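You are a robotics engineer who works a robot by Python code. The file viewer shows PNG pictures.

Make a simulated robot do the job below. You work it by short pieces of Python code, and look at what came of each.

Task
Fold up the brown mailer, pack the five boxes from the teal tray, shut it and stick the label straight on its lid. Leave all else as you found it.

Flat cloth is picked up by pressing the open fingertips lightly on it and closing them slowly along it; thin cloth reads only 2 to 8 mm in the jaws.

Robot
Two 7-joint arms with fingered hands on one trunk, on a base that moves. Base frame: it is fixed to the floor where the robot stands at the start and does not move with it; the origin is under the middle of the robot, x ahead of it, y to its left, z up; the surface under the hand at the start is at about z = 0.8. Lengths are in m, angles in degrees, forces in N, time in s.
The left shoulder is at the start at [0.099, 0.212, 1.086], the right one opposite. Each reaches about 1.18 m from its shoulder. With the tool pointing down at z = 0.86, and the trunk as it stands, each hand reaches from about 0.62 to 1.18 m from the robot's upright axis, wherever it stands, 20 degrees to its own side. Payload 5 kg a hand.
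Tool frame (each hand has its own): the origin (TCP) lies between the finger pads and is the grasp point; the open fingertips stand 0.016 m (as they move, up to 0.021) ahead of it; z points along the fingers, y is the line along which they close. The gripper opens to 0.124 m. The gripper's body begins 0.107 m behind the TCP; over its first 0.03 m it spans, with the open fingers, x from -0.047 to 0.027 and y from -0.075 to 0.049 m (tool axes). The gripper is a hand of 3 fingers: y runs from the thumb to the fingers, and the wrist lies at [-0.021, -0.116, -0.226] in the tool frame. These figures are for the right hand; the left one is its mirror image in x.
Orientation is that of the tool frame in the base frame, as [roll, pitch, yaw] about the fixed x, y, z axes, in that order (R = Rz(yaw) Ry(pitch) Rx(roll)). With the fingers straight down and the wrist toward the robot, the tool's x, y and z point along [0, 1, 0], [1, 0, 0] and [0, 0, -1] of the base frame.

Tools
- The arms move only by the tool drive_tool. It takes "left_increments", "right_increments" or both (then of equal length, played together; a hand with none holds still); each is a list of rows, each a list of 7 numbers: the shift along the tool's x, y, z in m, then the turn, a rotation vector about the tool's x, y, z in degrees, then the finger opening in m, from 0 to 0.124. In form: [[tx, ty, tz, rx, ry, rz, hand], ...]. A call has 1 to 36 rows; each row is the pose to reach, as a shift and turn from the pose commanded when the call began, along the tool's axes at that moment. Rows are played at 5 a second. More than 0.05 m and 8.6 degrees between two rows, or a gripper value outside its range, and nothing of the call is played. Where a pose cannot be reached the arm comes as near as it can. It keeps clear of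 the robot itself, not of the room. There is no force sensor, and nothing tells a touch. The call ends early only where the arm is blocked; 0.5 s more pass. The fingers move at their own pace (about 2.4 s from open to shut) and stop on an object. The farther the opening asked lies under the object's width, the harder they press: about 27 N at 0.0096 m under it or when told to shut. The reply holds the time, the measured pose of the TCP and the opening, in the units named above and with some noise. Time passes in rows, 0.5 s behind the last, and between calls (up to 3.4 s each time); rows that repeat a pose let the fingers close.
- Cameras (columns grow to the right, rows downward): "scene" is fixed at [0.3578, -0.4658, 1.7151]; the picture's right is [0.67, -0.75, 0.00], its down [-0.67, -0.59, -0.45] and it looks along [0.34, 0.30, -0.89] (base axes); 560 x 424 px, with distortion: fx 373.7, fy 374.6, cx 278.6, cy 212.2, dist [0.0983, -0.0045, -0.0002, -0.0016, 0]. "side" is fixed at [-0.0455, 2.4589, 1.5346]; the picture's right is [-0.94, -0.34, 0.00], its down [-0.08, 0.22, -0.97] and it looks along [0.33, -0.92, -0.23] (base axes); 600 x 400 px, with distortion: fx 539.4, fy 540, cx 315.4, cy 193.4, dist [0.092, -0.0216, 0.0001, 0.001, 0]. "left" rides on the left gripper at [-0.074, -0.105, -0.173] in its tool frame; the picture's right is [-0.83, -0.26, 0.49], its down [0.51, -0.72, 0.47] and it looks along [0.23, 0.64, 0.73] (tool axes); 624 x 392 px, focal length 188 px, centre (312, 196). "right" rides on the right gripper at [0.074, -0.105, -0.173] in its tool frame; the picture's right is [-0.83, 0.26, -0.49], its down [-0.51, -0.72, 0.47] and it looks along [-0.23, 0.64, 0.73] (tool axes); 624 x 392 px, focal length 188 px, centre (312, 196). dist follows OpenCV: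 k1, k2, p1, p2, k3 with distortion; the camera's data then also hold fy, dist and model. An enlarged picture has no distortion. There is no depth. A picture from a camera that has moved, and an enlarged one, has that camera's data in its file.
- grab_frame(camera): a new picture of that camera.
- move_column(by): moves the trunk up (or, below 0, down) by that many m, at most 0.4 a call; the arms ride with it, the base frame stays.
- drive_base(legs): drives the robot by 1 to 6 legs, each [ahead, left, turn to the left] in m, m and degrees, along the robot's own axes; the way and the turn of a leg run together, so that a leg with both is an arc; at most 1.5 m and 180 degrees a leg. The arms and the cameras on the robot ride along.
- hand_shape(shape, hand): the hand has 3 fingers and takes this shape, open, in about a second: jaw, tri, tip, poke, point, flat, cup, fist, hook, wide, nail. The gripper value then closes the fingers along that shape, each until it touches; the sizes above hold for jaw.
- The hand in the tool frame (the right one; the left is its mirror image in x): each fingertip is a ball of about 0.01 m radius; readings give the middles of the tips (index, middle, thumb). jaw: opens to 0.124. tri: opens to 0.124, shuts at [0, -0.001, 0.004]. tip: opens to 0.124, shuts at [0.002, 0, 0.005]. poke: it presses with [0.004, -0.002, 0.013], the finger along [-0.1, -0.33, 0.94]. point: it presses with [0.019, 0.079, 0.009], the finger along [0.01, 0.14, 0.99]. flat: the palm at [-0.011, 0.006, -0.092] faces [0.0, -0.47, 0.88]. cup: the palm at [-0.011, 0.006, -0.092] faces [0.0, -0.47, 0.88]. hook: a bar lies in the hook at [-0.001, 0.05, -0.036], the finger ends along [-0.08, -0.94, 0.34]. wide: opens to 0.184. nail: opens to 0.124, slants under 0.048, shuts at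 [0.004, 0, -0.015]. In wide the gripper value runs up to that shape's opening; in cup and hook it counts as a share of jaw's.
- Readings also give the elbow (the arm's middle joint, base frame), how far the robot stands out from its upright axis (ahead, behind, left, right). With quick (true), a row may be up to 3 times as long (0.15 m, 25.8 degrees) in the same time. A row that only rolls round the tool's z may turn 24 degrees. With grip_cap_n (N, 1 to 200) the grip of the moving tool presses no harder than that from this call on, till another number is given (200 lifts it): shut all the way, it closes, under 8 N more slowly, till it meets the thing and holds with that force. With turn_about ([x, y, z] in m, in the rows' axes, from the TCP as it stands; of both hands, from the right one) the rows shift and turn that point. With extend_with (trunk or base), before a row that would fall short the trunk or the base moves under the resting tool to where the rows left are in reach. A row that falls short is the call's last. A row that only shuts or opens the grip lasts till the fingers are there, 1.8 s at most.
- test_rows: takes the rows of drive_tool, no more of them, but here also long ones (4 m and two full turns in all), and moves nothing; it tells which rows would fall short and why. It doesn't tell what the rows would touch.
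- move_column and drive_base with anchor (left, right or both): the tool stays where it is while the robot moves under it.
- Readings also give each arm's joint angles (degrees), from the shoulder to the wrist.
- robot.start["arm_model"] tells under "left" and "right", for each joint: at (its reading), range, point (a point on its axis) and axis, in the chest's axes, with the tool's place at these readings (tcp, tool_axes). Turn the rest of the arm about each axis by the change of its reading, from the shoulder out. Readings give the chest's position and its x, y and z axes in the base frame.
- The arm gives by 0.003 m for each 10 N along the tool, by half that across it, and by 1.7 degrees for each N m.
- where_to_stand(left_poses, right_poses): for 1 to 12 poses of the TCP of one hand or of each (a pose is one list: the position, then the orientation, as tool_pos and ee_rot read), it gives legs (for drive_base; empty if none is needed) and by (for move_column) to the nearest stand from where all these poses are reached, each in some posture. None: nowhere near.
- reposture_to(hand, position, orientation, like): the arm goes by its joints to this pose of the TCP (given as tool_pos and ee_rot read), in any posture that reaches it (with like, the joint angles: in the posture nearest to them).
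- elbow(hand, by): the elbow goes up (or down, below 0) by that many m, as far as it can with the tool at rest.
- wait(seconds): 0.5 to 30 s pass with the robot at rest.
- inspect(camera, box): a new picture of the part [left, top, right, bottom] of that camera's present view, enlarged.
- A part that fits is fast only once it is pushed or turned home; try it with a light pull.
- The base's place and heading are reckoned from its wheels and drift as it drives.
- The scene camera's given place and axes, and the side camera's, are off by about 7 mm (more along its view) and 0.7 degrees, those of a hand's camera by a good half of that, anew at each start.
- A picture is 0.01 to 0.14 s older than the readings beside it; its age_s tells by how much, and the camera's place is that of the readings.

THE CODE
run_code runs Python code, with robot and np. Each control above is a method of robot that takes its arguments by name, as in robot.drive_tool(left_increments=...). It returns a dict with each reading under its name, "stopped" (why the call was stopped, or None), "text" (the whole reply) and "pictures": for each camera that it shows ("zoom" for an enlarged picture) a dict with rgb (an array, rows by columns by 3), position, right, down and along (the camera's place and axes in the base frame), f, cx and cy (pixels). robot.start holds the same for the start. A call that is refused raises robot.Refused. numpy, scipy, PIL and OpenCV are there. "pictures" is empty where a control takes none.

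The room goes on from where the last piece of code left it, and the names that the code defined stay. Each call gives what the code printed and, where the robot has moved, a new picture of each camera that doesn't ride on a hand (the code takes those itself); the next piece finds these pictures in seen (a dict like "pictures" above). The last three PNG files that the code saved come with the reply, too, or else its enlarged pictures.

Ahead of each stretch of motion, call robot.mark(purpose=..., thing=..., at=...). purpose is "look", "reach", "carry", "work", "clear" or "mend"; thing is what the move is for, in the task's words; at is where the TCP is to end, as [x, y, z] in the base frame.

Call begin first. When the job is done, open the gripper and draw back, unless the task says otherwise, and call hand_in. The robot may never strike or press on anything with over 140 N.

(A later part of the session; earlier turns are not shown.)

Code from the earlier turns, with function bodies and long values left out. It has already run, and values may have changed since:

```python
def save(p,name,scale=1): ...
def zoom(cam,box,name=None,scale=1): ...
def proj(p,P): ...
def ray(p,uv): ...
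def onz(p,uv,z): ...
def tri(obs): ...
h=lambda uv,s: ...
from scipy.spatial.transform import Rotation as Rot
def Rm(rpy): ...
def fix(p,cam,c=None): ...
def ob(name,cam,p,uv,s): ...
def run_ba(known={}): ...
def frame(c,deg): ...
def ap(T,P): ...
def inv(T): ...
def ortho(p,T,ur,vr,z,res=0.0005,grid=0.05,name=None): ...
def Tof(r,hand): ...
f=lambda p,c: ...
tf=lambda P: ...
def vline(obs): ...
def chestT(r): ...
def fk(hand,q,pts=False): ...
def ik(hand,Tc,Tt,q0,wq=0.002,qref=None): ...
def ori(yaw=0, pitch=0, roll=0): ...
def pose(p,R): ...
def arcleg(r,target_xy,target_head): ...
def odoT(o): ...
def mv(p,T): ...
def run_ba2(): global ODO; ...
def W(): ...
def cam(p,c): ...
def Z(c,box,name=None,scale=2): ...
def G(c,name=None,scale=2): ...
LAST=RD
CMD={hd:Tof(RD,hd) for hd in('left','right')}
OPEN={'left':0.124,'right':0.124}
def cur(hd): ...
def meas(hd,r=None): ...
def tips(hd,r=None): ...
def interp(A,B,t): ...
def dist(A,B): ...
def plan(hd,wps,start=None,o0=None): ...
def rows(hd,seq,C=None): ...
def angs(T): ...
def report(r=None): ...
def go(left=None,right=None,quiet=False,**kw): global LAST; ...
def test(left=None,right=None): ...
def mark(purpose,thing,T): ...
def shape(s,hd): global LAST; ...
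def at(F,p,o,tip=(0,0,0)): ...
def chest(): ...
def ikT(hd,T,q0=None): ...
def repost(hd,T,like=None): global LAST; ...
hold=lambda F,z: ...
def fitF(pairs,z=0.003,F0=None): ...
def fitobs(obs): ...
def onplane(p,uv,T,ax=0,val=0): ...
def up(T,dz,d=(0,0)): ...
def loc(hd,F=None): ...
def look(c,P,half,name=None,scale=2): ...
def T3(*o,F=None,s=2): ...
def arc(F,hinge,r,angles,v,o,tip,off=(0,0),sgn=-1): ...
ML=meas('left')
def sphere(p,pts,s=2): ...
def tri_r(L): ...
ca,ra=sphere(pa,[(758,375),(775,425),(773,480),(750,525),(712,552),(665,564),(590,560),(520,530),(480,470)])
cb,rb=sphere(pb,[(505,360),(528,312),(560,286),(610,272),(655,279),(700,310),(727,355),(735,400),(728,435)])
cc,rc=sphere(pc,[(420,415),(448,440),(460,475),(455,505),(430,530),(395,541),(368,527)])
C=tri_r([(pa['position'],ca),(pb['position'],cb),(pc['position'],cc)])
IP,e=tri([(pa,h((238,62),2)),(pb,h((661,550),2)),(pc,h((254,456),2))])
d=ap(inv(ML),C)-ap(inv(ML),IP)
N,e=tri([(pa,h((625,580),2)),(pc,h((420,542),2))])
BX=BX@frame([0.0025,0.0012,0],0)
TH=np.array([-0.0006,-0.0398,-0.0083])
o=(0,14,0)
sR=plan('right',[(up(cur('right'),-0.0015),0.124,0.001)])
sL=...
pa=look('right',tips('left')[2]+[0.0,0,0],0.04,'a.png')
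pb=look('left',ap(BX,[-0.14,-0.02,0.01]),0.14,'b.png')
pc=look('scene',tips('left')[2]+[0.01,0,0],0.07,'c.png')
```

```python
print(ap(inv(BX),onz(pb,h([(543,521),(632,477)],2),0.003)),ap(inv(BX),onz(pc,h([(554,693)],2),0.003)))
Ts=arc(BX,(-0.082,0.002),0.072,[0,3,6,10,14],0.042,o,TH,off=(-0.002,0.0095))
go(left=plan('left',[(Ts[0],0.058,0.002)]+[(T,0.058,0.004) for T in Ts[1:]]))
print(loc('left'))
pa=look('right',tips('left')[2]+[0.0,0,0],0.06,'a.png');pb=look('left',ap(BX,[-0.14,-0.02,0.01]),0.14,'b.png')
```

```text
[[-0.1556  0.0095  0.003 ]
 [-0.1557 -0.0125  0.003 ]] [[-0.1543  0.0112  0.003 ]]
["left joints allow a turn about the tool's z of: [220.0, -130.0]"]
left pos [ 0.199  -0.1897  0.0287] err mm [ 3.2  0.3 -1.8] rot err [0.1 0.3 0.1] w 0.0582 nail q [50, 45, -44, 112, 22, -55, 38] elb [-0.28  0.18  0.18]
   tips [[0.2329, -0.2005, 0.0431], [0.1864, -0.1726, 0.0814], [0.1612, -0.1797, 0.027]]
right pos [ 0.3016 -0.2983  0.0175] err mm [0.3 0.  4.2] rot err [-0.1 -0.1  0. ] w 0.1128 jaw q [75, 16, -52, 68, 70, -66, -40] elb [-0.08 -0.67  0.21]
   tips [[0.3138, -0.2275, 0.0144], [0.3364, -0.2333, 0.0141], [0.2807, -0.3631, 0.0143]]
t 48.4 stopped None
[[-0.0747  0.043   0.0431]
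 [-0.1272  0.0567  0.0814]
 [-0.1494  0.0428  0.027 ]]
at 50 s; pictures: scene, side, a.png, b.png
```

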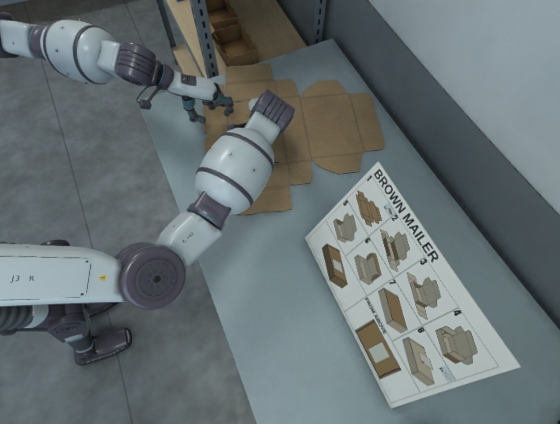

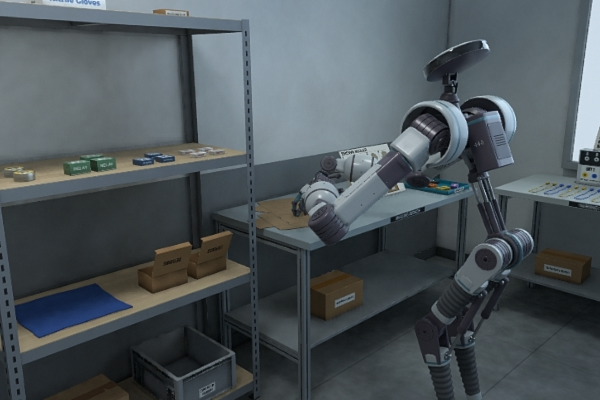

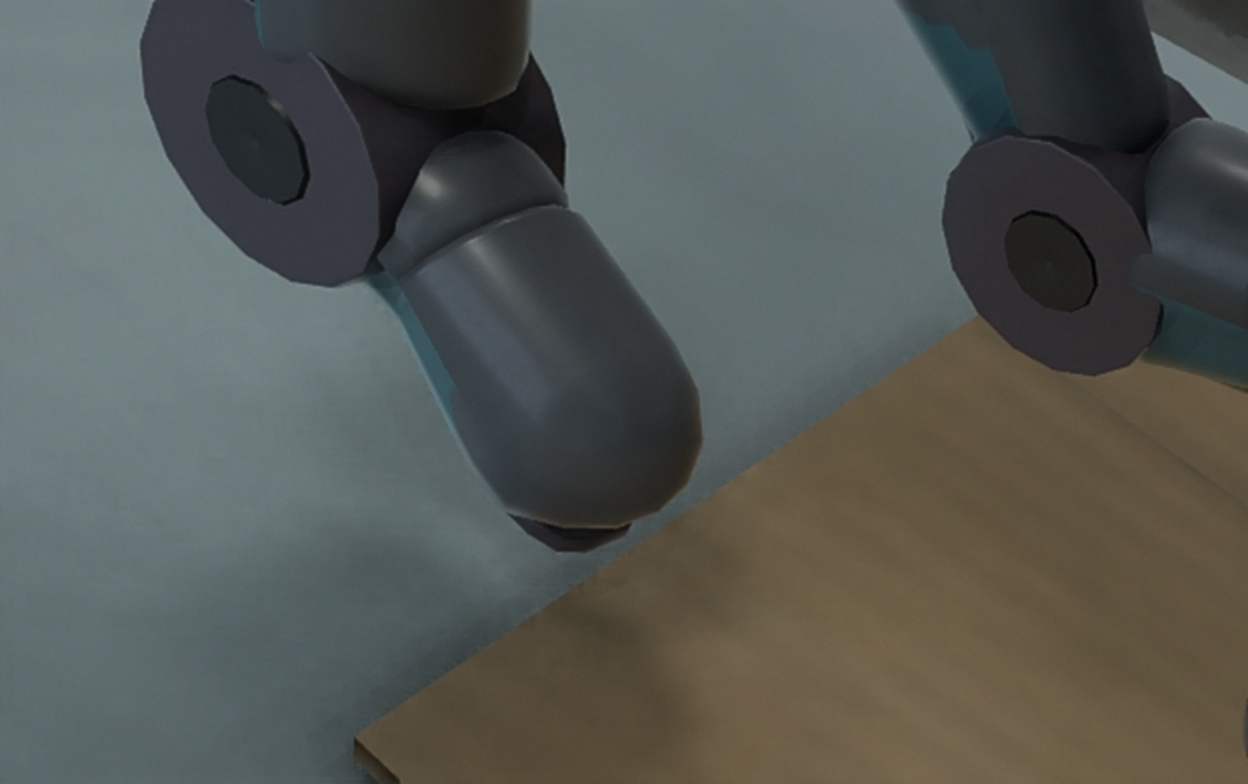

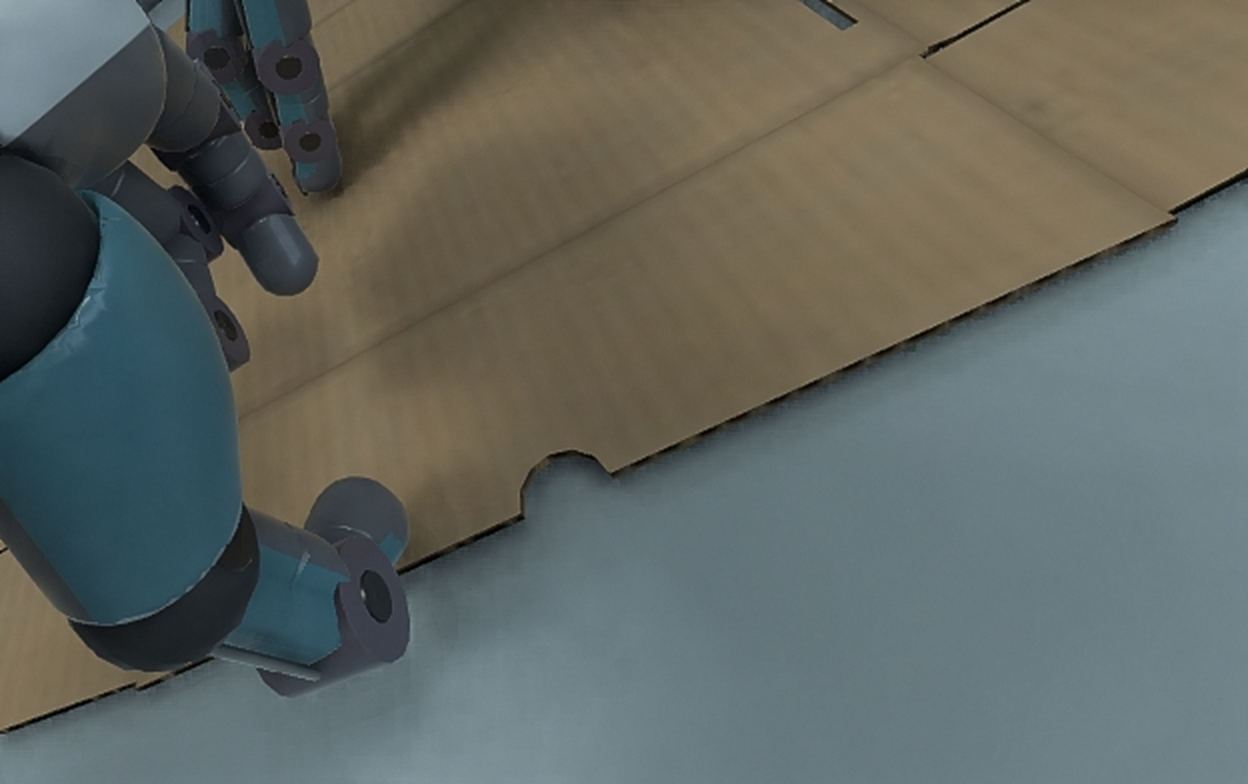

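```python
def seg(a,b,r0,r1=None,n=None):
    a=np.array(a,float);b=np.array(b,float);r1=r0 if r1 is None else r1
    n=n or max(2,int(np.linalg.norm(b-a)/(0.6*min(r0,r1)))+1)
    return [(a+(b-a)*t,r0+(r1-r0)*t) for t in np.linspace(0,1,n)]
def handsph(hd,shp,o):
    S=[];t=np.clip(o/0.124,0,1.5);L=lambda a,b:np.array(a)*(1-t)+np.array(b)*t
    if shp in('jaw','wide'):
        th=[L((0,-0.04,-0.06),(0,-0.053,-0.061)),L((0,-0.032,-0.018),(0,-0.061,-0.0185)),L((0,-0.011,0.004),(0,-0.072,0.002))]
        fs=[[(x0,0.04,-0.083),L((x0,0.047,-0.038),(x0,0.074,-0.046)),L((x1,0.027,-0.012),(x1,0.08,-0.016)),L((x1,0.01,0.005),(x1,0.071,0.005))] for x0,x1 in((0.01,0.008),(-0.017,-0.016))]
    else: # nail
        t=np.clip(o/0.047,0,1)
        th=[L((0,-0.04,-0.06),(0,-0.053,-0.061)),L((0,-0.038,-0.02),(0,-0.061,-0.021)),L((0.003,-0.011,-0.015),(0.003,-0.034,-0.0165))]
        fs=[[(0.01,0.04,-0.083),L((0.006,0.055,-0.04),(0.005,0.066,-0.049)),L((0.004,0.031,-0.019),(0.003,0.052,-0.02)),L((0.004,0.01,-0.015),(0.003,0.032,-0.015))],[(-0.017,0.04,-0.083),(-0.016,0.04,-0.035),(-0.015,0.006,-0.034),(-0.013,-0.004,-0.055)]]
    S+=seg((0.005,-0.036,-0.113),th[0],0.02,0.014)+seg(th[0],th[1],0.012)+seg(th[1],th[2],0.012,0.0112)
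    for f_ in fs: S+=seg(f_[0],f_[1],0.012)+seg(f_[1],f_[2],0.0115,0.0105)+seg(f_[2],f_[3],0.0105,0.01)
    for x in(0.011,-0.017): S+=seg((x,0.03,-0.09),(x,-0.05,-0.14),0.018,0.024)
    S+=seg((0,-0.06,-0.15),(0,-0.08,-0.178),0.036)+[((-0.0,-0.116,-0.226),0.066)]+seg((0.03,-0.085,-0.185),(0.074,-0.112,-0.182),0.01)+[((0.074,-0.112,-0.182),0.024)]
    P=np.array([s[0] for s in S],float);R=np.array([s[1] for s in S])
    if hd=='left': P[:,0]*=-1
    return P,R
def armsph(hd,T,shp,o,q0=None):
    q,e,Pj=ikT(hd,T,q0);E,Wr=Pj[3],Pj[5]
    S=seg(Pj[1],E,0.06)+[(E,0.07)]+seg(E,E+(Wr-E)*0.4,0.05)+seg(E+(Wr-E)*0.52,E+(Wr-E)*0.62,0.095)+seg(E+(Wr-E)*0.8,Wr,0.055)
    P,R=handsph(hd,shp,o)
    return np.vstack([ap(T,P),[s[0] for s in S]]),np.r_[R,[s[1] for s in S]],len(P),q,e
def dbox(P,F,lo,hi):
    Q=ap(inv(F),P);return np.linalg.norm(np.maximum(np.maximum(np.array(lo)-Q,Q-np.array(hi)),0),axis=1)
BOARD=pose([0.277,0,0],Rot.from_euler('y',np.degrees(np.arctan2(0.149,0.267)),degrees=True).as_matrix())
OBST={'post':(np.eye(4),(0.25,0.06,-1),(0.30,0.11,1)),'shelf':(np.eye(4),(0.255,0.06,0.22),(0.72,1.2,0.32)),'board':(BOARD,(0,-1.08,0),(0.006,-0.643,0.31)),'stand':(np.eye(4),(0.28,-1.08,0),(0.47,-0.643,0.004)),'wall':(np.eye(4),(0.71,-2,-1),(1,2,2))}
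def clear(left=None,right=None,shapes=None,step=3,extra={}):
    S={k:v for k,v in(('left',left),('right',right))}
    n=max(len(v) for v in S.values() if v);best={};q0={};emax=0
    for i in sorted(set(list(range(0,n,step))+[n-1])):
        B={}
        for hd,v in S.items():
            T,o=(v[min(i,len(v)-1)] if v else (cur(hd),OPEN[hd]))
            P,R,nh,q,e=armsph(hd,T,(shapes or {}).get(hd,LAST[hd+'_shape']),o,q0.get(hd));q0[hd]=q;B[hd]=(P,R);emax=max(emax,e)
            if not v: continue
            D={k:(dbox(P,*ob_)-R).min() for k,ob_ in {**OBST,**extra}.items()}
            D['table(arm)']=(dbox(P[nh-12:],np.eye(4),(0,-1.4,-0.04),(0.7,0,0))-R[nh-12:]).min()
            D['table(hand)']=(dbox(P[:nh],np.eye(4),(0,-1.4,-0.04),(0.7,0,0))-R[:nh]).min()
            for k,d in D.items():
                if d<best.get((hd,k),(9,))[0]: best[(hd,k)]=(d,i)
        d=(np.linalg.norm(B['left'][0][:,None]-B['right'][0][None],axis=2)-B['left'][1][:,None]-B['right'][1][None]).min()
        if d<best.get('LR',(9,))[0]: best['LR']=(d,i)
    print('clear:',{k:(round(float(v[0]),3),v[1]) for k,v in best.items() if v[0]<0.08},'ik err',round(emax,4),{k:v.round().astype(int).tolist() for k,v in q0.items()})
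CMD['left']=inv(W())@up(cur('left'),-0.0015,(0.0028,0.0005))
IDX=np.array([-0.0009,0.038,-0.0056]);RTH=np.array([-0.0004,-0.072,0.002])
oL=(25,-8,0);oR=(90,8,0)
hL=lambda F,z,d=0:at(F,(0.086+d,0.212+d,z),oL,IDX)
hR=lambda F,z,d=0:at(F,(0.087+d,-0.238,z),oR,RTH)
BX1=frame([0.105,-0.305,0],-12)
sR=plan('right',[(up(cur('right'),0.02,(0.005,-0.01)),0.124,0.015),(hR(BX,0.035,0.008),0.124,0.03),(hR(BX,0.0115,0.008),0.124,0.008)])
sL=plan('left',[(up(cur('left'),0.02,(0.02,0.04)),0.058,0.02),(at(BX,(-0.03,0.17,0.06),(15,0,0),IDX),0.058,0.03),(hL(BX,0.035,0.008),0.058,0.03),(hL(BX,0.0118,0.008),0.058,0.008)])
clear(sL,sR);test(sL,sR)
sR2=plan('right',[(hR(BX,0.0115),0.124,0.005),(hR(BX1,0.0115),0.124,0.015)],start=sR[-1][0]);sL2=plan('left',[(hL(BX,0.0118),0.058,0.005),(hL(BX1,0.0118),0.058,0.015)],start=sL[-1][0])
clear(sL2,sR2)
```

```text
clear: {('left', 'post'): (0.023, 13), ('left', 'shelf'): (0.027, 13), ('left', 'table(hand)'): (0.012, 13), ('right', 'board'): (0.037, 12), ('right', 'table(hand)'): (0.0, 12), 'LR': (0.049, 0)} ik err 0.0 {'left': [79, 30, -53, 63, 40, -67, 35], 'right': [75, 26, -47, 63, 86, -65, -57]}
left_increments 14 every row is in reach
left fingertips at the last pose, as now bent (base frame): [[1.091, 0.185, 0.812], [1.061, 0.209, 0.867], [1.017, 0.206, 0.825]]
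right_increments 11 every row is in reach
right fingertips at the last pose, as now bent (base frame): [[0.878, -0.048, 0.829], [0.897, -0.064, 0.828], [0.793, -0.157, 0.812]]
clear: {('left', 'post'): (0.029, 0), ('left', 'shelf'): (0.032, 0), ('left', 'table(hand)'): (0.012, 0), ('right', 'board'): (0.039, 0), ('right', 'table(hand)'): (0.0, 0)} ik err 0.0 {'left': [70, 48, -62, 105, 36, -78, 65], 'right': [60, 44, -46, 97, 87, -62, -47]}
at 52 s; pictures: scene, side
```

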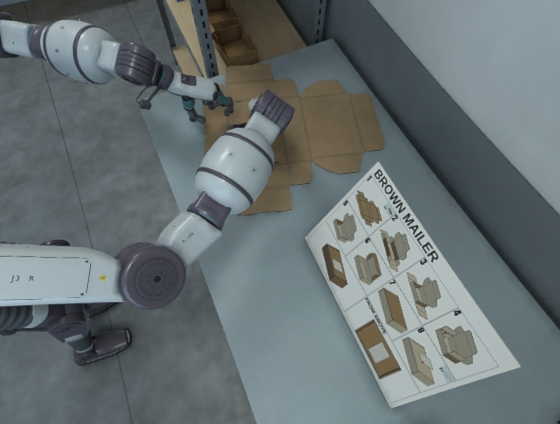

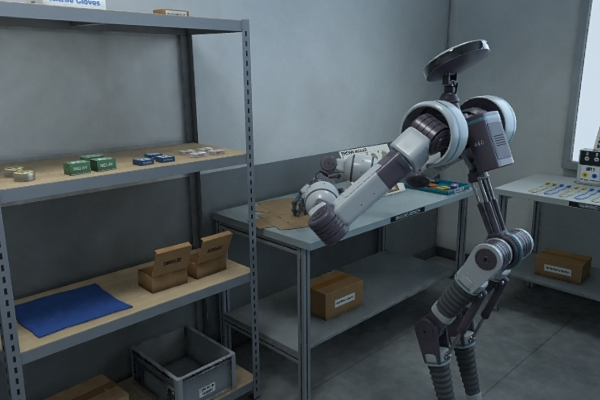

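```python
oL=(30,-8,14)
sR=plan('right',[(up(cur('right'),0.02,(0.005,-0.01)),0.124,0.015),(hR(BX,0.035,0.008),0.124,0.03),(hR(BX,0.0105,0.008),0.124,0.008)])
sL=plan('left',[(up(cur('left'),0.02,(0.02,0.04)),0.058,0.02),(at(BX,(-0.03,0.17,0.06),(15,0,7),IDX),0.058,0.03),(hL(BX,0.035,0.008),0.058,0.03),(hL(BX,0.0108,0.008),0.058,0.008)])
clear(sL,sR)
mark('reach','side flaps of the mailer',sL[-1][0])
go(sL,sR)
print(loc('left'),loc('right'))
pa=look('right',tips('right')[2],0.1,'a.png');pb=look('left',tips('left')[0],0.08,'b.png')
```

```text
clear: {('left', 'post'): (0.054, 14), ('left', 'shelf'): (0.057, 14), ('left', 'table(hand)'): (0.01, 14), ('right', 'board'): (0.036, 12), ('right', 'table(hand)'): (-0.001, 12), 'LR': (0.049, 0)} ik err 0.0 {'left': [82, 25, -59, 60, 29, -76, 39], 'right': [75, 26, -47, 63, 86, -65, -57]}
["left joints allow a turn about the tool's z of: [70.0, -70.0]", "right joints allow a turn about the tool's z of: [220.0, -60.0]"]
left pos [ 0.4063 -0.0865  0.0113] err mm [-0.5 -1.5  0.4] rot err [-0.3  0.   0.2] w 0.0581 nail q [78, 23, -50, 60, 23, -78, 36] elb [-0.08  0.02  0.25]
   tips [[0.445, -0.0797, 0.0122], [0.4104, -0.0861, 0.068], [0.371, -0.098, 0.0238]]
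right pos [ 0.3351 -0.4493  0.0236] err mm [-1.3  0.3  1.1] rot err [-0.2 -0.1  0.1] w 0.1195 jaw q [73, 24, -42, 64, 82, -68, -58] elb [-0.11 -0.73  0.22]
   tips [[0.347, -0.3786, 0.0286], [0.3709, -0.3855, 0.0279], [0.3148, -0.5187, 0.0117]]
t 55.3 stopped None
[[0.0949 0.2186 0.0122]
 [0.0635 0.2027 0.068 ]
 [0.029  0.1802 0.0238]] [[ 0.0849 -0.0958  0.0286]
 [ 0.1097 -0.0958  0.0279]
 [ 0.0933 -0.2393  0.0117]]
at 55 s; pictures: scene, side, a.png, b.png
```

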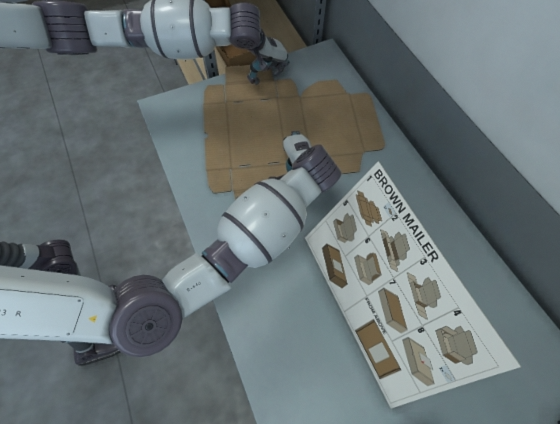

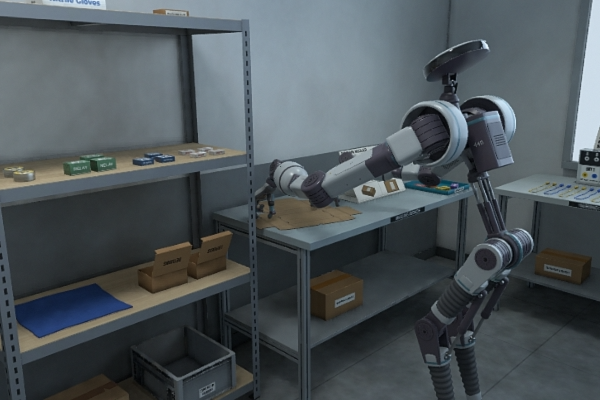

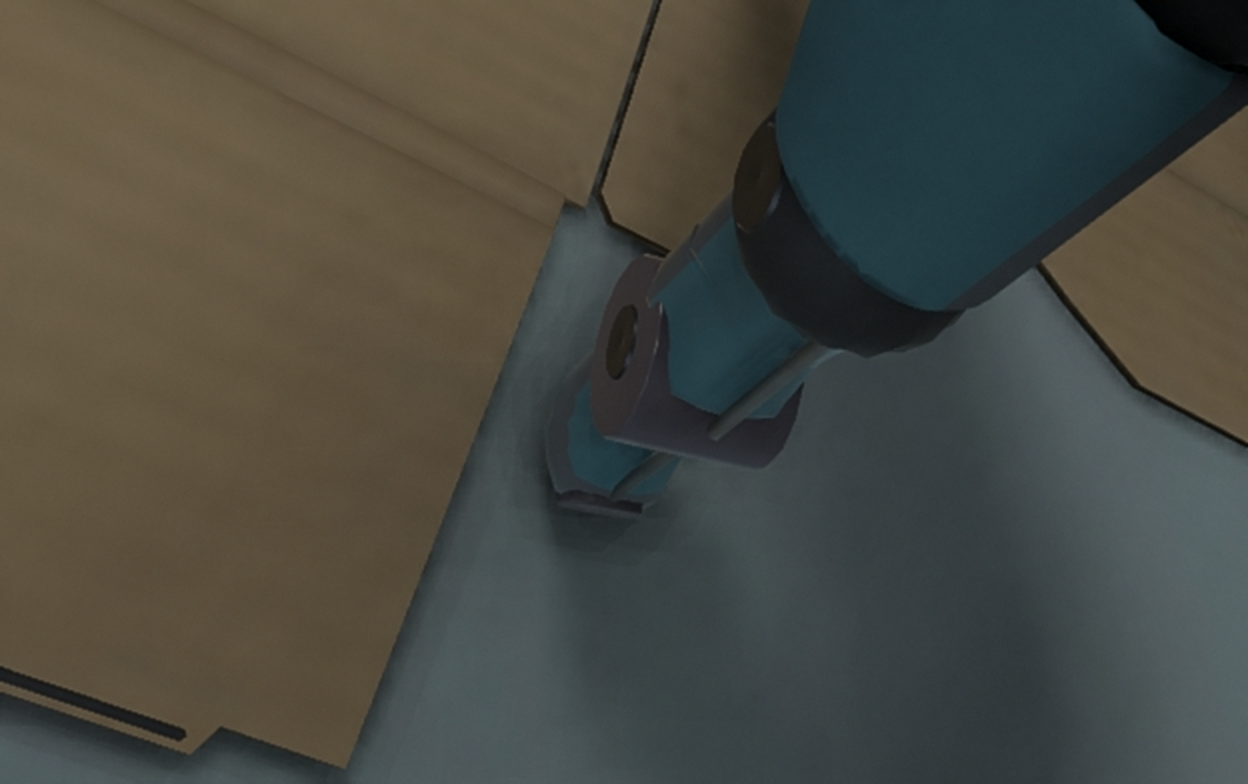

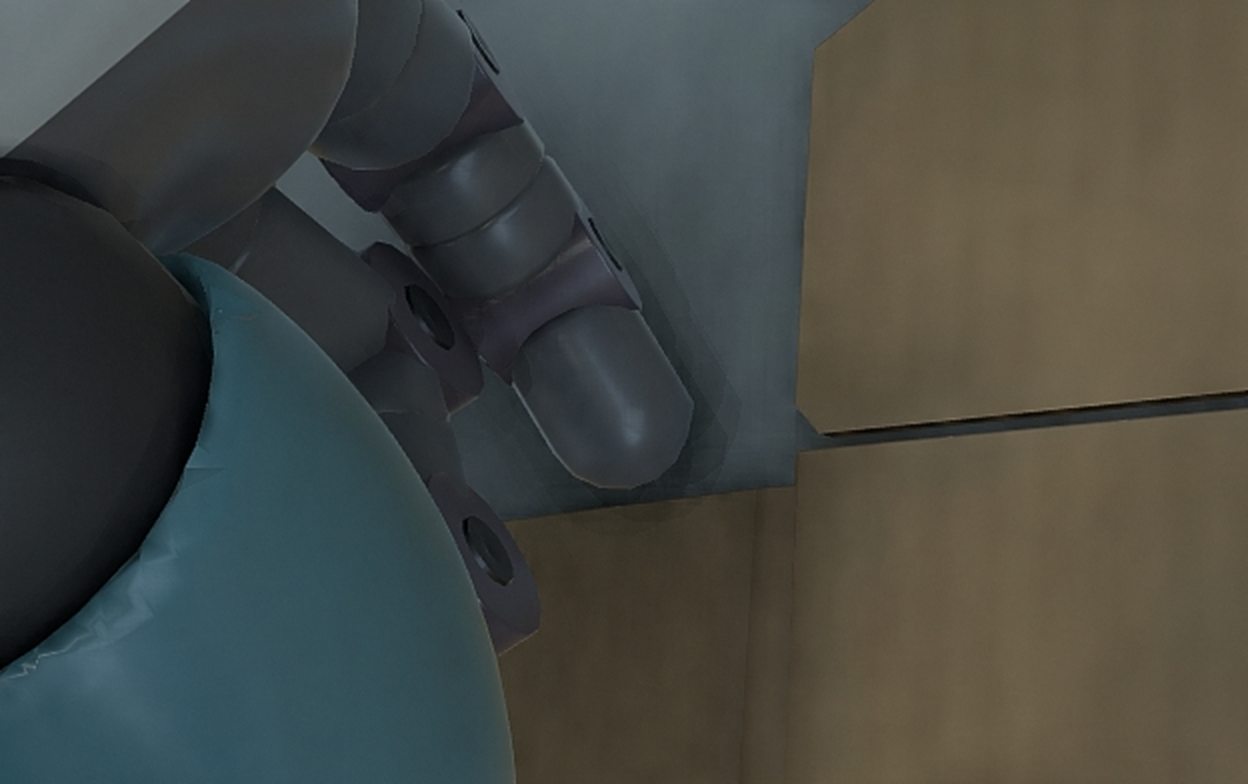

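```python
BX1=frame([0.10,-0.305,0],-12)
n=16
sR2=[(hR(BX,0.0102,0.003),0.124),(hR(BX,0.0102),0.124)];sL2=[(hL(BX,0.0102,0.003),0.058),(hL(BX,0.0102),0.058)]
for t in np.linspace(0,1,n+1)[1:]:
    s=t*t*(3-2*t);F=interp(BX,BX1,s);sR2.append((hR(F,0.0102),0.124));sL2.append((hL(F,0.0102),0.058))
mark('work','brown mailer',sL2[-1][0])
go(sL2,sR2)
print(loc('left',BX1),loc('right',BX1))
pa=G('right','a.png');pb=G('left','b.png');pc=Z('scene',[160,80,380,250],'c.png',2.4)
```

```text
["left joints allow a turn about the tool's z of: [230.0, -30.0]", "right joints allow a turn about the tool's z of: [170.0, -150.0]"]
left pos [ 0.189  -0.125   0.0121] err mm [-2.   0.2  1.8] rot err [-0.2  0.1  0.1] w 0.058 nail q [61, 36, -49, 103, 20, -98, 54] elb [-0.2   0.12  0.18]
   tips [[0.2267, -0.1149, 0.0139], [0.1932, -0.1244, 0.0688], [0.1547, -0.1391, 0.0246]]
right pos [ 0.1496 -0.4865  0.0232] err mm [-0.4 -0.1  1. ] rot err [-0.4  0.2  0. ] w 0.1175 jaw q [56, 42, -40, 98, 84, -66, -47] elb [-0.23 -0.86  0.19]
   tips [[0.1564, -0.415, 0.028], [0.1806, -0.4202, 0.0271], [0.1344, -0.5557, 0.0119]]
t 59.4 stopped None
[[0.0844 0.2123 0.0139]
 [0.0536 0.1961 0.0688]
 [0.019  0.1737 0.0246]] [[ 0.078  -0.0959  0.028 ]
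 [ 0.1028 -0.0959  0.0271]
 [ 0.0858 -0.238   0.0119]]
at 61 s; pictures: scene, side, a.png, b.png, c.png
```

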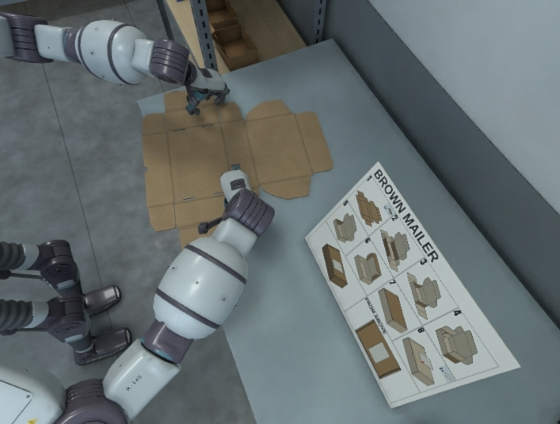

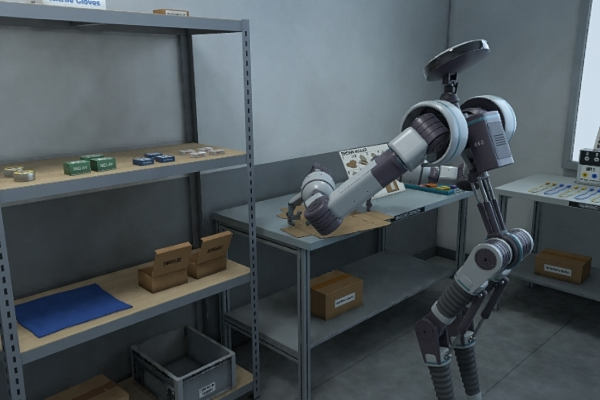

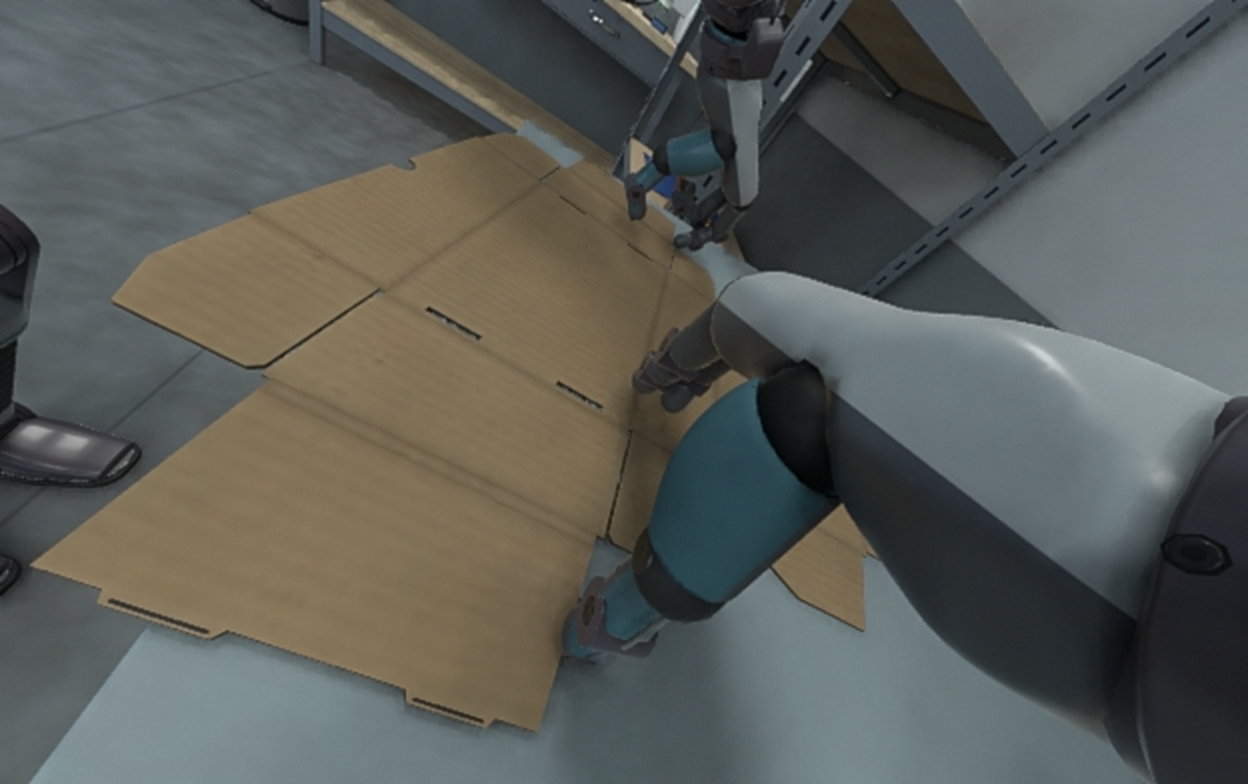

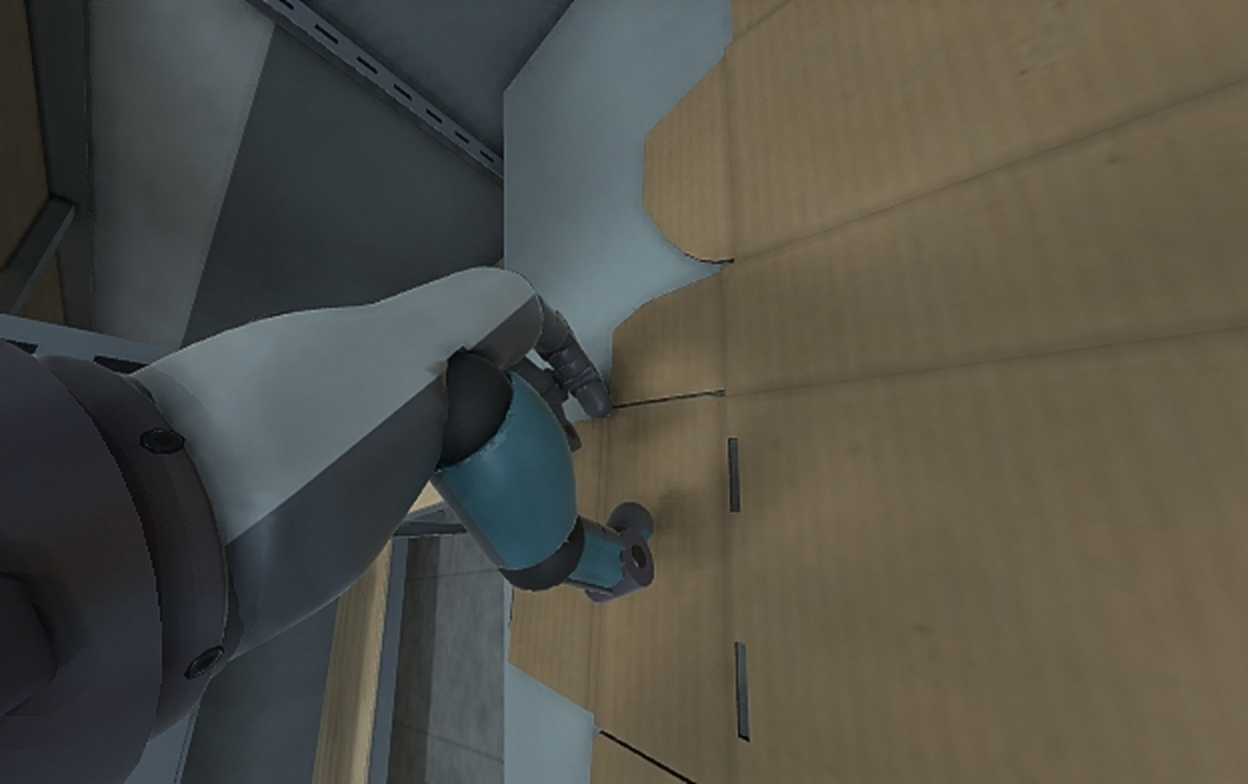

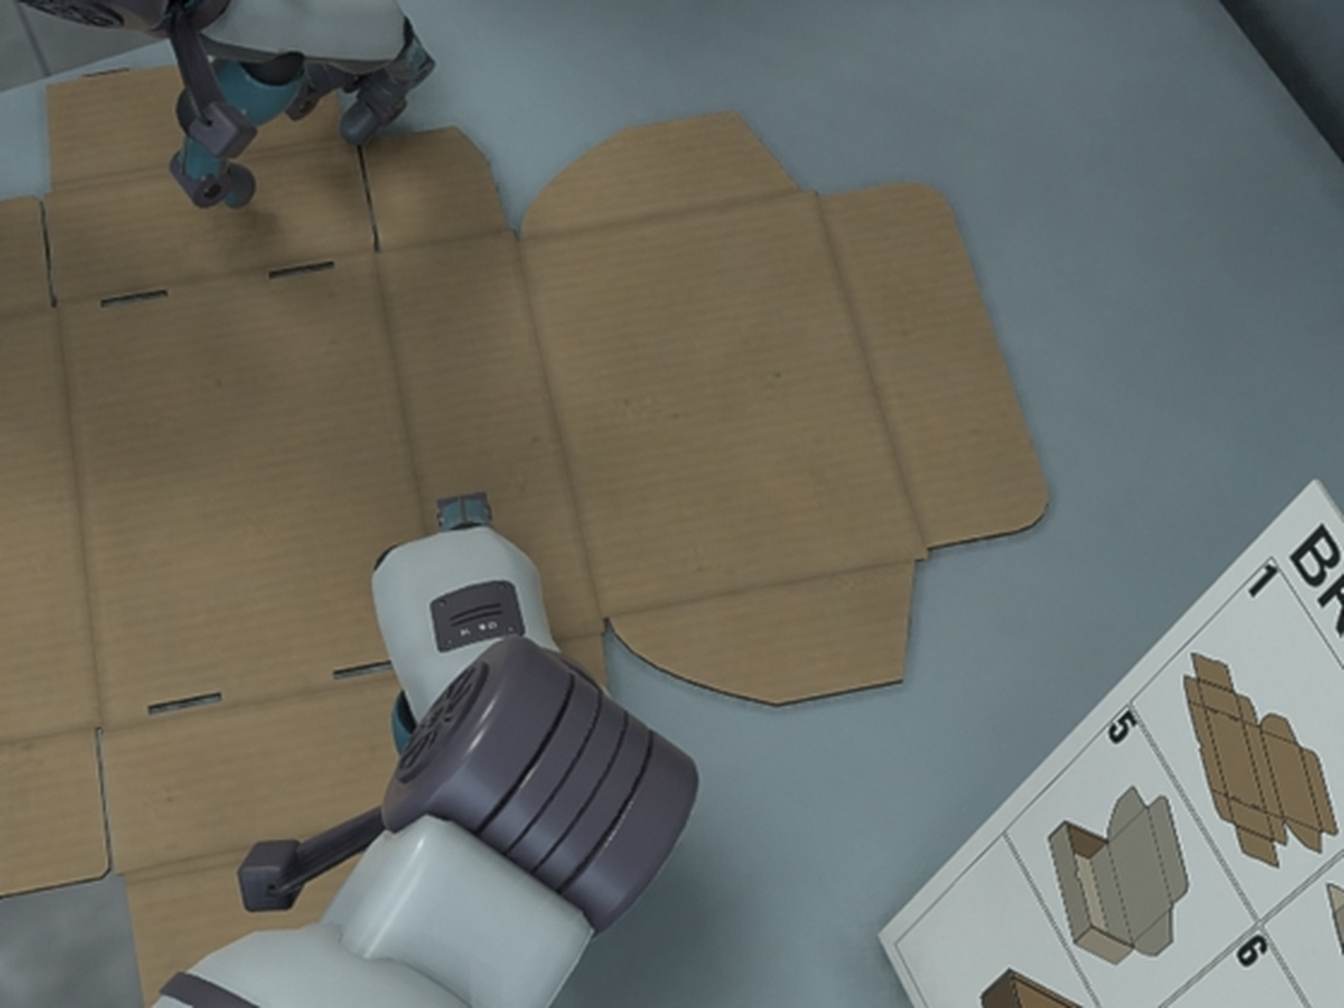

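```python
BX=fitobs([(k,pc,uv,2.4) for k,uv in {'L1a':(102,303),'L1b':(167,293),'L2a':(270,274),'L2b':(333,264),'R1a':(149,710),'R1b':(220,697),'R2a':(334,674),'dRb':(903,680),'dLb':(735,111),'iLF':(48,85)}.items()])
fitobs([(k,pa,uv,2) for k,uv in {'R1a':(426,308),'R1b':(481,338),'R2a':(557,383),'R2b':(602,407),'iRB':(538,730),'dRb':(863,629)}.items()])
fitobs([(k,pb,uv,2) for k,uv in {'L1a':(744,740),'L1b':(740,643),'L2a':(735,511),'L2b':(733,438),'dLb':(644,138)}.items()])
hold=lambda F,z,u=0.025,v=-0.055:at(F,(u,v,z),(90,1.5,0))
TH=np.array([-0.0006,-0.0398,-0.0083]);oH=(0,35,0)
def onwall(th,r,hinge=(-0.082,0.0015),gap=0.0127):
    a=np.radians(th);return hinge[0]-r*np.cos(a)-gap*np.sin(a),hinge[1]+r*np.sin(a)-gap*np.cos(a)
def fw(th,r,v=0.065,gap=0.0127):
    u,z=onwall(th,r,gap=gap);return at(BX,(u,v,z),oH,TH)
sR=plan('right',[(up(cur('right'),0.02,(0.004,0)),0.115,0.012),(hold(BX,0.035),0.07,0.025),(hold(BX,0.0148),0.07,0.007)])
sL=plan('left',[(up(cur('left'),0.025,(0.003,0.003)),0.058,0.015),(at(BX,(-0.12,0.11,0.05),(10,20,5),TH),0.058,0.03),(at(BX,(-0.178,0.07,0.02),oH,TH),0.058,0.025),(at(BX,(-0.175,0.065,-0.017),oH,TH),0.058,0.015),(fw(0,0.06,gap=0.018),0.058,0.01)])
clear(sL,sR,step=2);test(sL,sR)
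sL2=plan('left',[(fw(th,0.06 if th<60 else 0.058),0.058,0.012) for th in range(0,116,5)],start=sL[-1][0])
clear(sL2,[sR[-1]])
```

```text
pose [ 0.1017 -0.2969] -12.14 res mm [[-0.1, 0.1], [-0.1, 0.1], [-0.1, -0.2], [0.4, -0.2], [-0.2, -0.2], [0.2, -0.4], [-0.2, -0.4], [-0.7, 0.2], [1.1, 0.6], [-0.3, 0.3]]
pose [ 0.1013 -0.3019] -11.8 res mm [[0.1, 0.5], [-0.8, -0.7], [0.0, 1.2], [-0.2, -0.9], [-0.7, -0.0], [1.6, -0.1]]
pose [ 0.1002 -0.2978] -11.83 res mm [[0.1, 0.1], [-0.8, -0.5], [-0.5, 0.2], [-0.9, 0.4], [2.2, -0.1]]
clear: {('left', 'table(hand)'): (0.013, 16), ('right', 'table(hand)'): (-0.0, 12)} ik err 0.0 {'left': [30, 56, -57, 131, -39, -52, 84], 'right': [68, 37, -61, 103, 72, -61, -26]}
left_increments 17 every row is in reach
left fingertips at the last pose, as now bent (base frame): [[0.664, 0.226, 0.829], [0.622, 0.275, 0.844], [0.612, 0.265, 0.785]]
right_increments 12 every row is in reach
right fingertips at the last pose, as now bent (base frame): [[0.711, 0.132, 0.812], [0.731, 0.117, 0.811], [0.634, 0.016, 0.811]]
clear: {('left', 'table(hand)'): (0.013, 0), ('right', 'table(hand)'): (-0.0, 0), 'LR': (0.056, 11)} ik err 0.0 {'left': [34, 50, -46, 132, -20, -53, 66], 'right': [66, 36, -59, 103, 71, -62, -27]}
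at 63 s; pictures: scene, side
```

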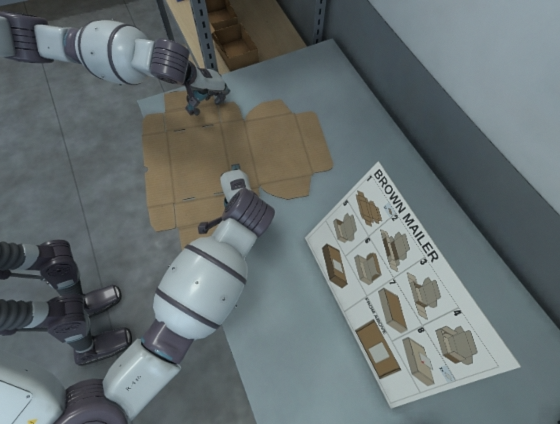

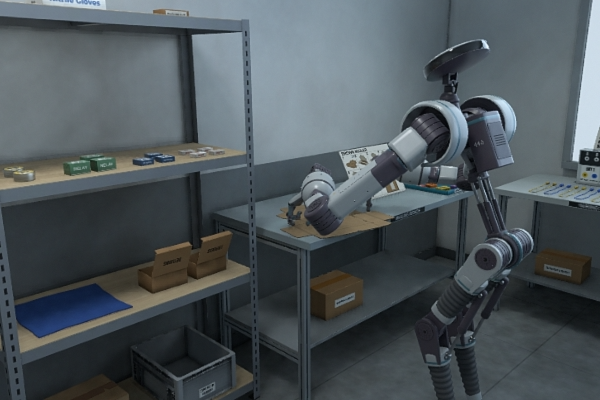

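```python
BX=frame([0.101,-0.298,0],-12.0)
mark('reach','front wall of the mailer',sL[-1][0])
go(sL,sR)
print(loc('left'),loc('right'))
pa=look('right',ap(BX,[-0.14,0.05,0]),0.12,'a.png');pb=look('left',tips('left')[2],0.12,'b.png')
```

```text
["left joints allow a turn about the tool's z of: [100.0, -160.0]", "right joints allow a turn about the tool's z of: [160.0, -170.0]"]
left pos [ 0.0131 -0.2121  0.0004] err mm [-0.1 -1.3  0.9] rot err [0.  0.2 0. ] w 0.0583 nail q [29, 56, -56, 131, -38, -52, 83] elb [-0.41  0.24  0.2 ]
   tips [[0.0405, -0.2187, 0.0272], [-0.0182, -0.1922, 0.0435], [-0.0222, -0.2055, -0.0153]]
right pos [ 0.1153 -0.3542  0.0193] err mm [0.7 1.7 4.5] rot err [-0.4  0.2 -0. ] w 0.0714 jaw q [60, 32, -49, 103, 67, -69, -29] elb [-0.19 -0.79  0.17]
   tips [[0.1171, -0.3094, 0.0149], [0.1393, -0.3148, 0.0153], [0.105, -0.3995, 0.0142]]
t 68.1 stopped None
[[-0.0757  0.065   0.0272]
 [-0.1385  0.0787  0.0435]
 [-0.1397  0.0649 -0.0153]] [[ 0.0181 -0.0078  0.0149]
 [ 0.041  -0.0085  0.0153]
 [ 0.025  -0.0985  0.0142]]
at 68 s; pictures: scene, side, a.png, b.png
```

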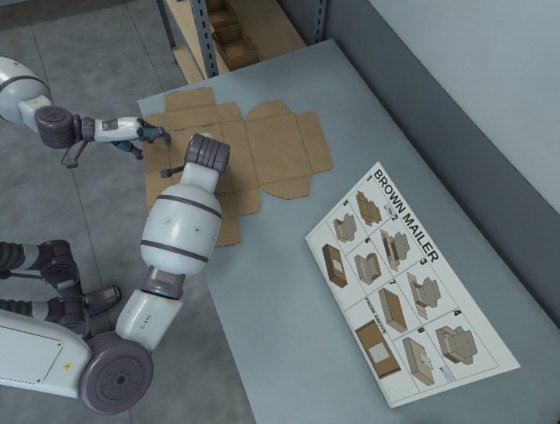

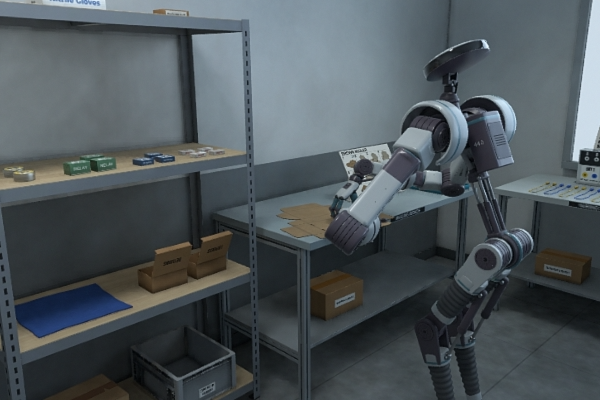

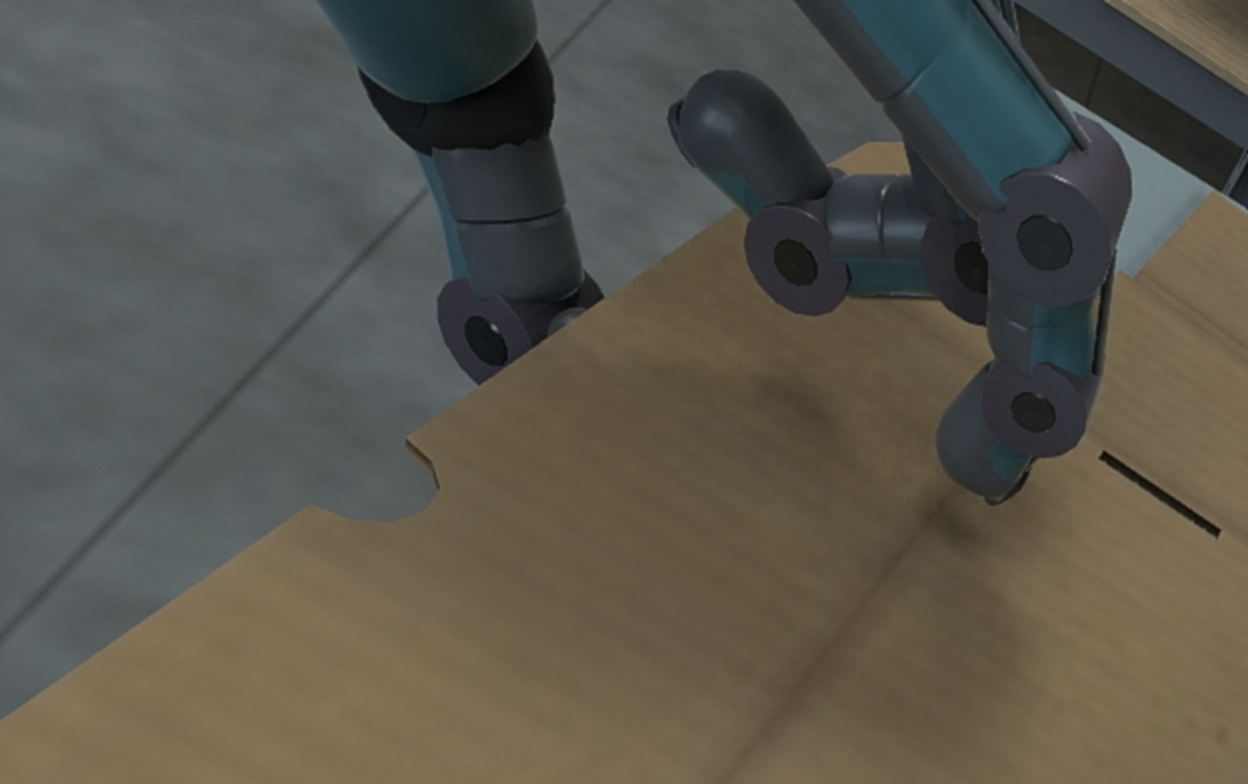

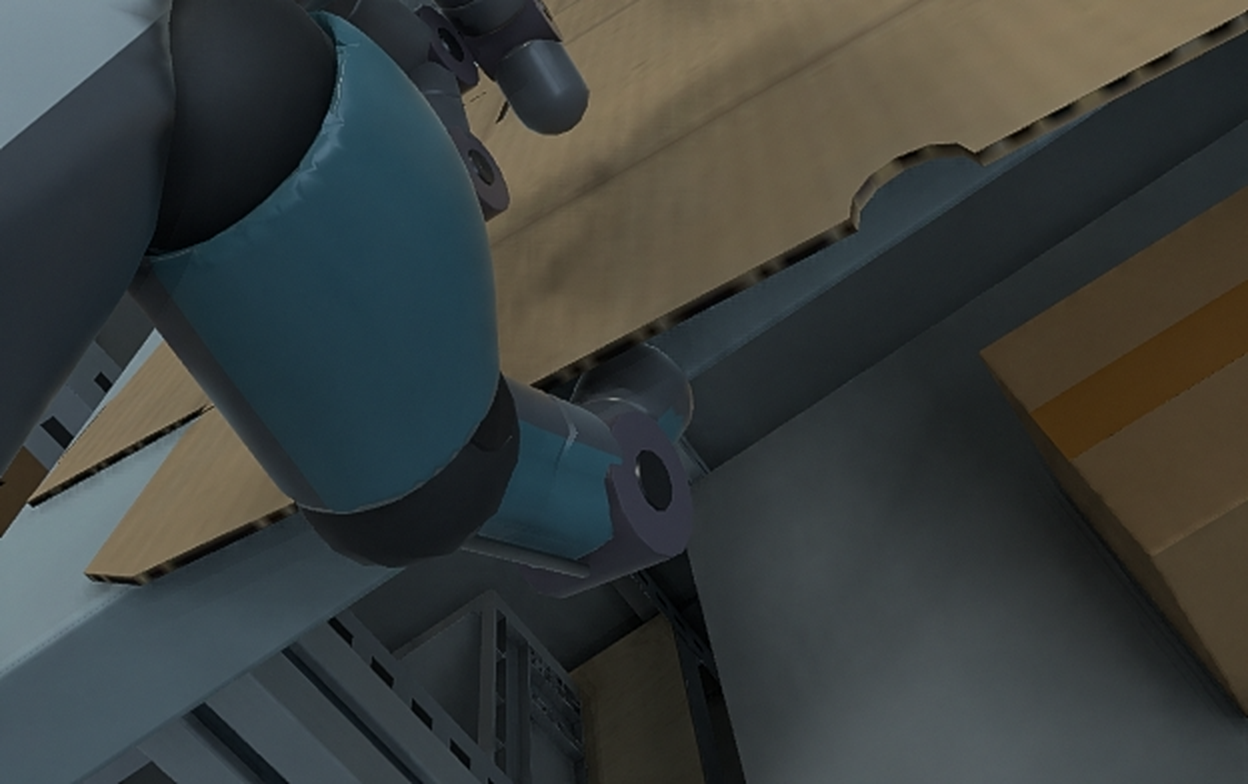

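```python
sL=plan('left',[(fw(th,0.06 if th<60 else 0.058),0.058,0.012) for th in range(0,116,5)])
mark('work','front wall of the mailer',sL[-1][0])
go(sL,quiet=True)
pa=look('right',ap(BX,[-0.08,0.0,0.04]),0.16,'a.png')
print(loc('left'))
sL=plan('left',[(fw(th,0.058),0.058,0.012) for th in range(110,59,-10)])
go(sL)
pb=look('right',ap(BX,[-0.08,0.0,0.04]),0.16,'b.png');pc=look('left',ap(BX,[-0.08,-0.03,0.04]),0.2,'c.png')
```

```text
["left joints allow a turn about the tool's z of: [100.0, -140.0]"]
[[-0.005   0.0627  0.1036]
 [-0.0678  0.0766  0.1201]
 [-0.0703  0.0629  0.062 ]]
["left joints allow a turn about the tool's z of: [300.0, -140.0]"]
left pos [ 0.0299 -0.2187  0.0632] err mm [-2.  -2.5  1.8] rot err [-0.   0.3 -0.2] w 0.0581 nail q [34, 56, -54, 136, -28, -56, 76] elb [-0.39  0.24  0.2 ]
   tips [[0.0573, -0.2253, 0.0899], [-0.0012, -0.1987, 0.1063], [-0.0076, -0.2134, 0.0476]]
right pos [ 0.1156 -0.3563  0.0199] err mm [ 1.  -0.3  5.1] rot err [-0.8  0.1  0.2] w 0.0688 jaw q [61, 32, -49, 103, 67, -70, -29] elb [-0.19 -0.79  0.17]
   tips [[0.1159, -0.311, 0.0155], [0.1394, -0.3168, 0.0157], [0.1051, -0.401, 0.0149]]
t 72.5 stopped None
at 73 s; pictures: scene, side, a.png, b.png, c.png
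```

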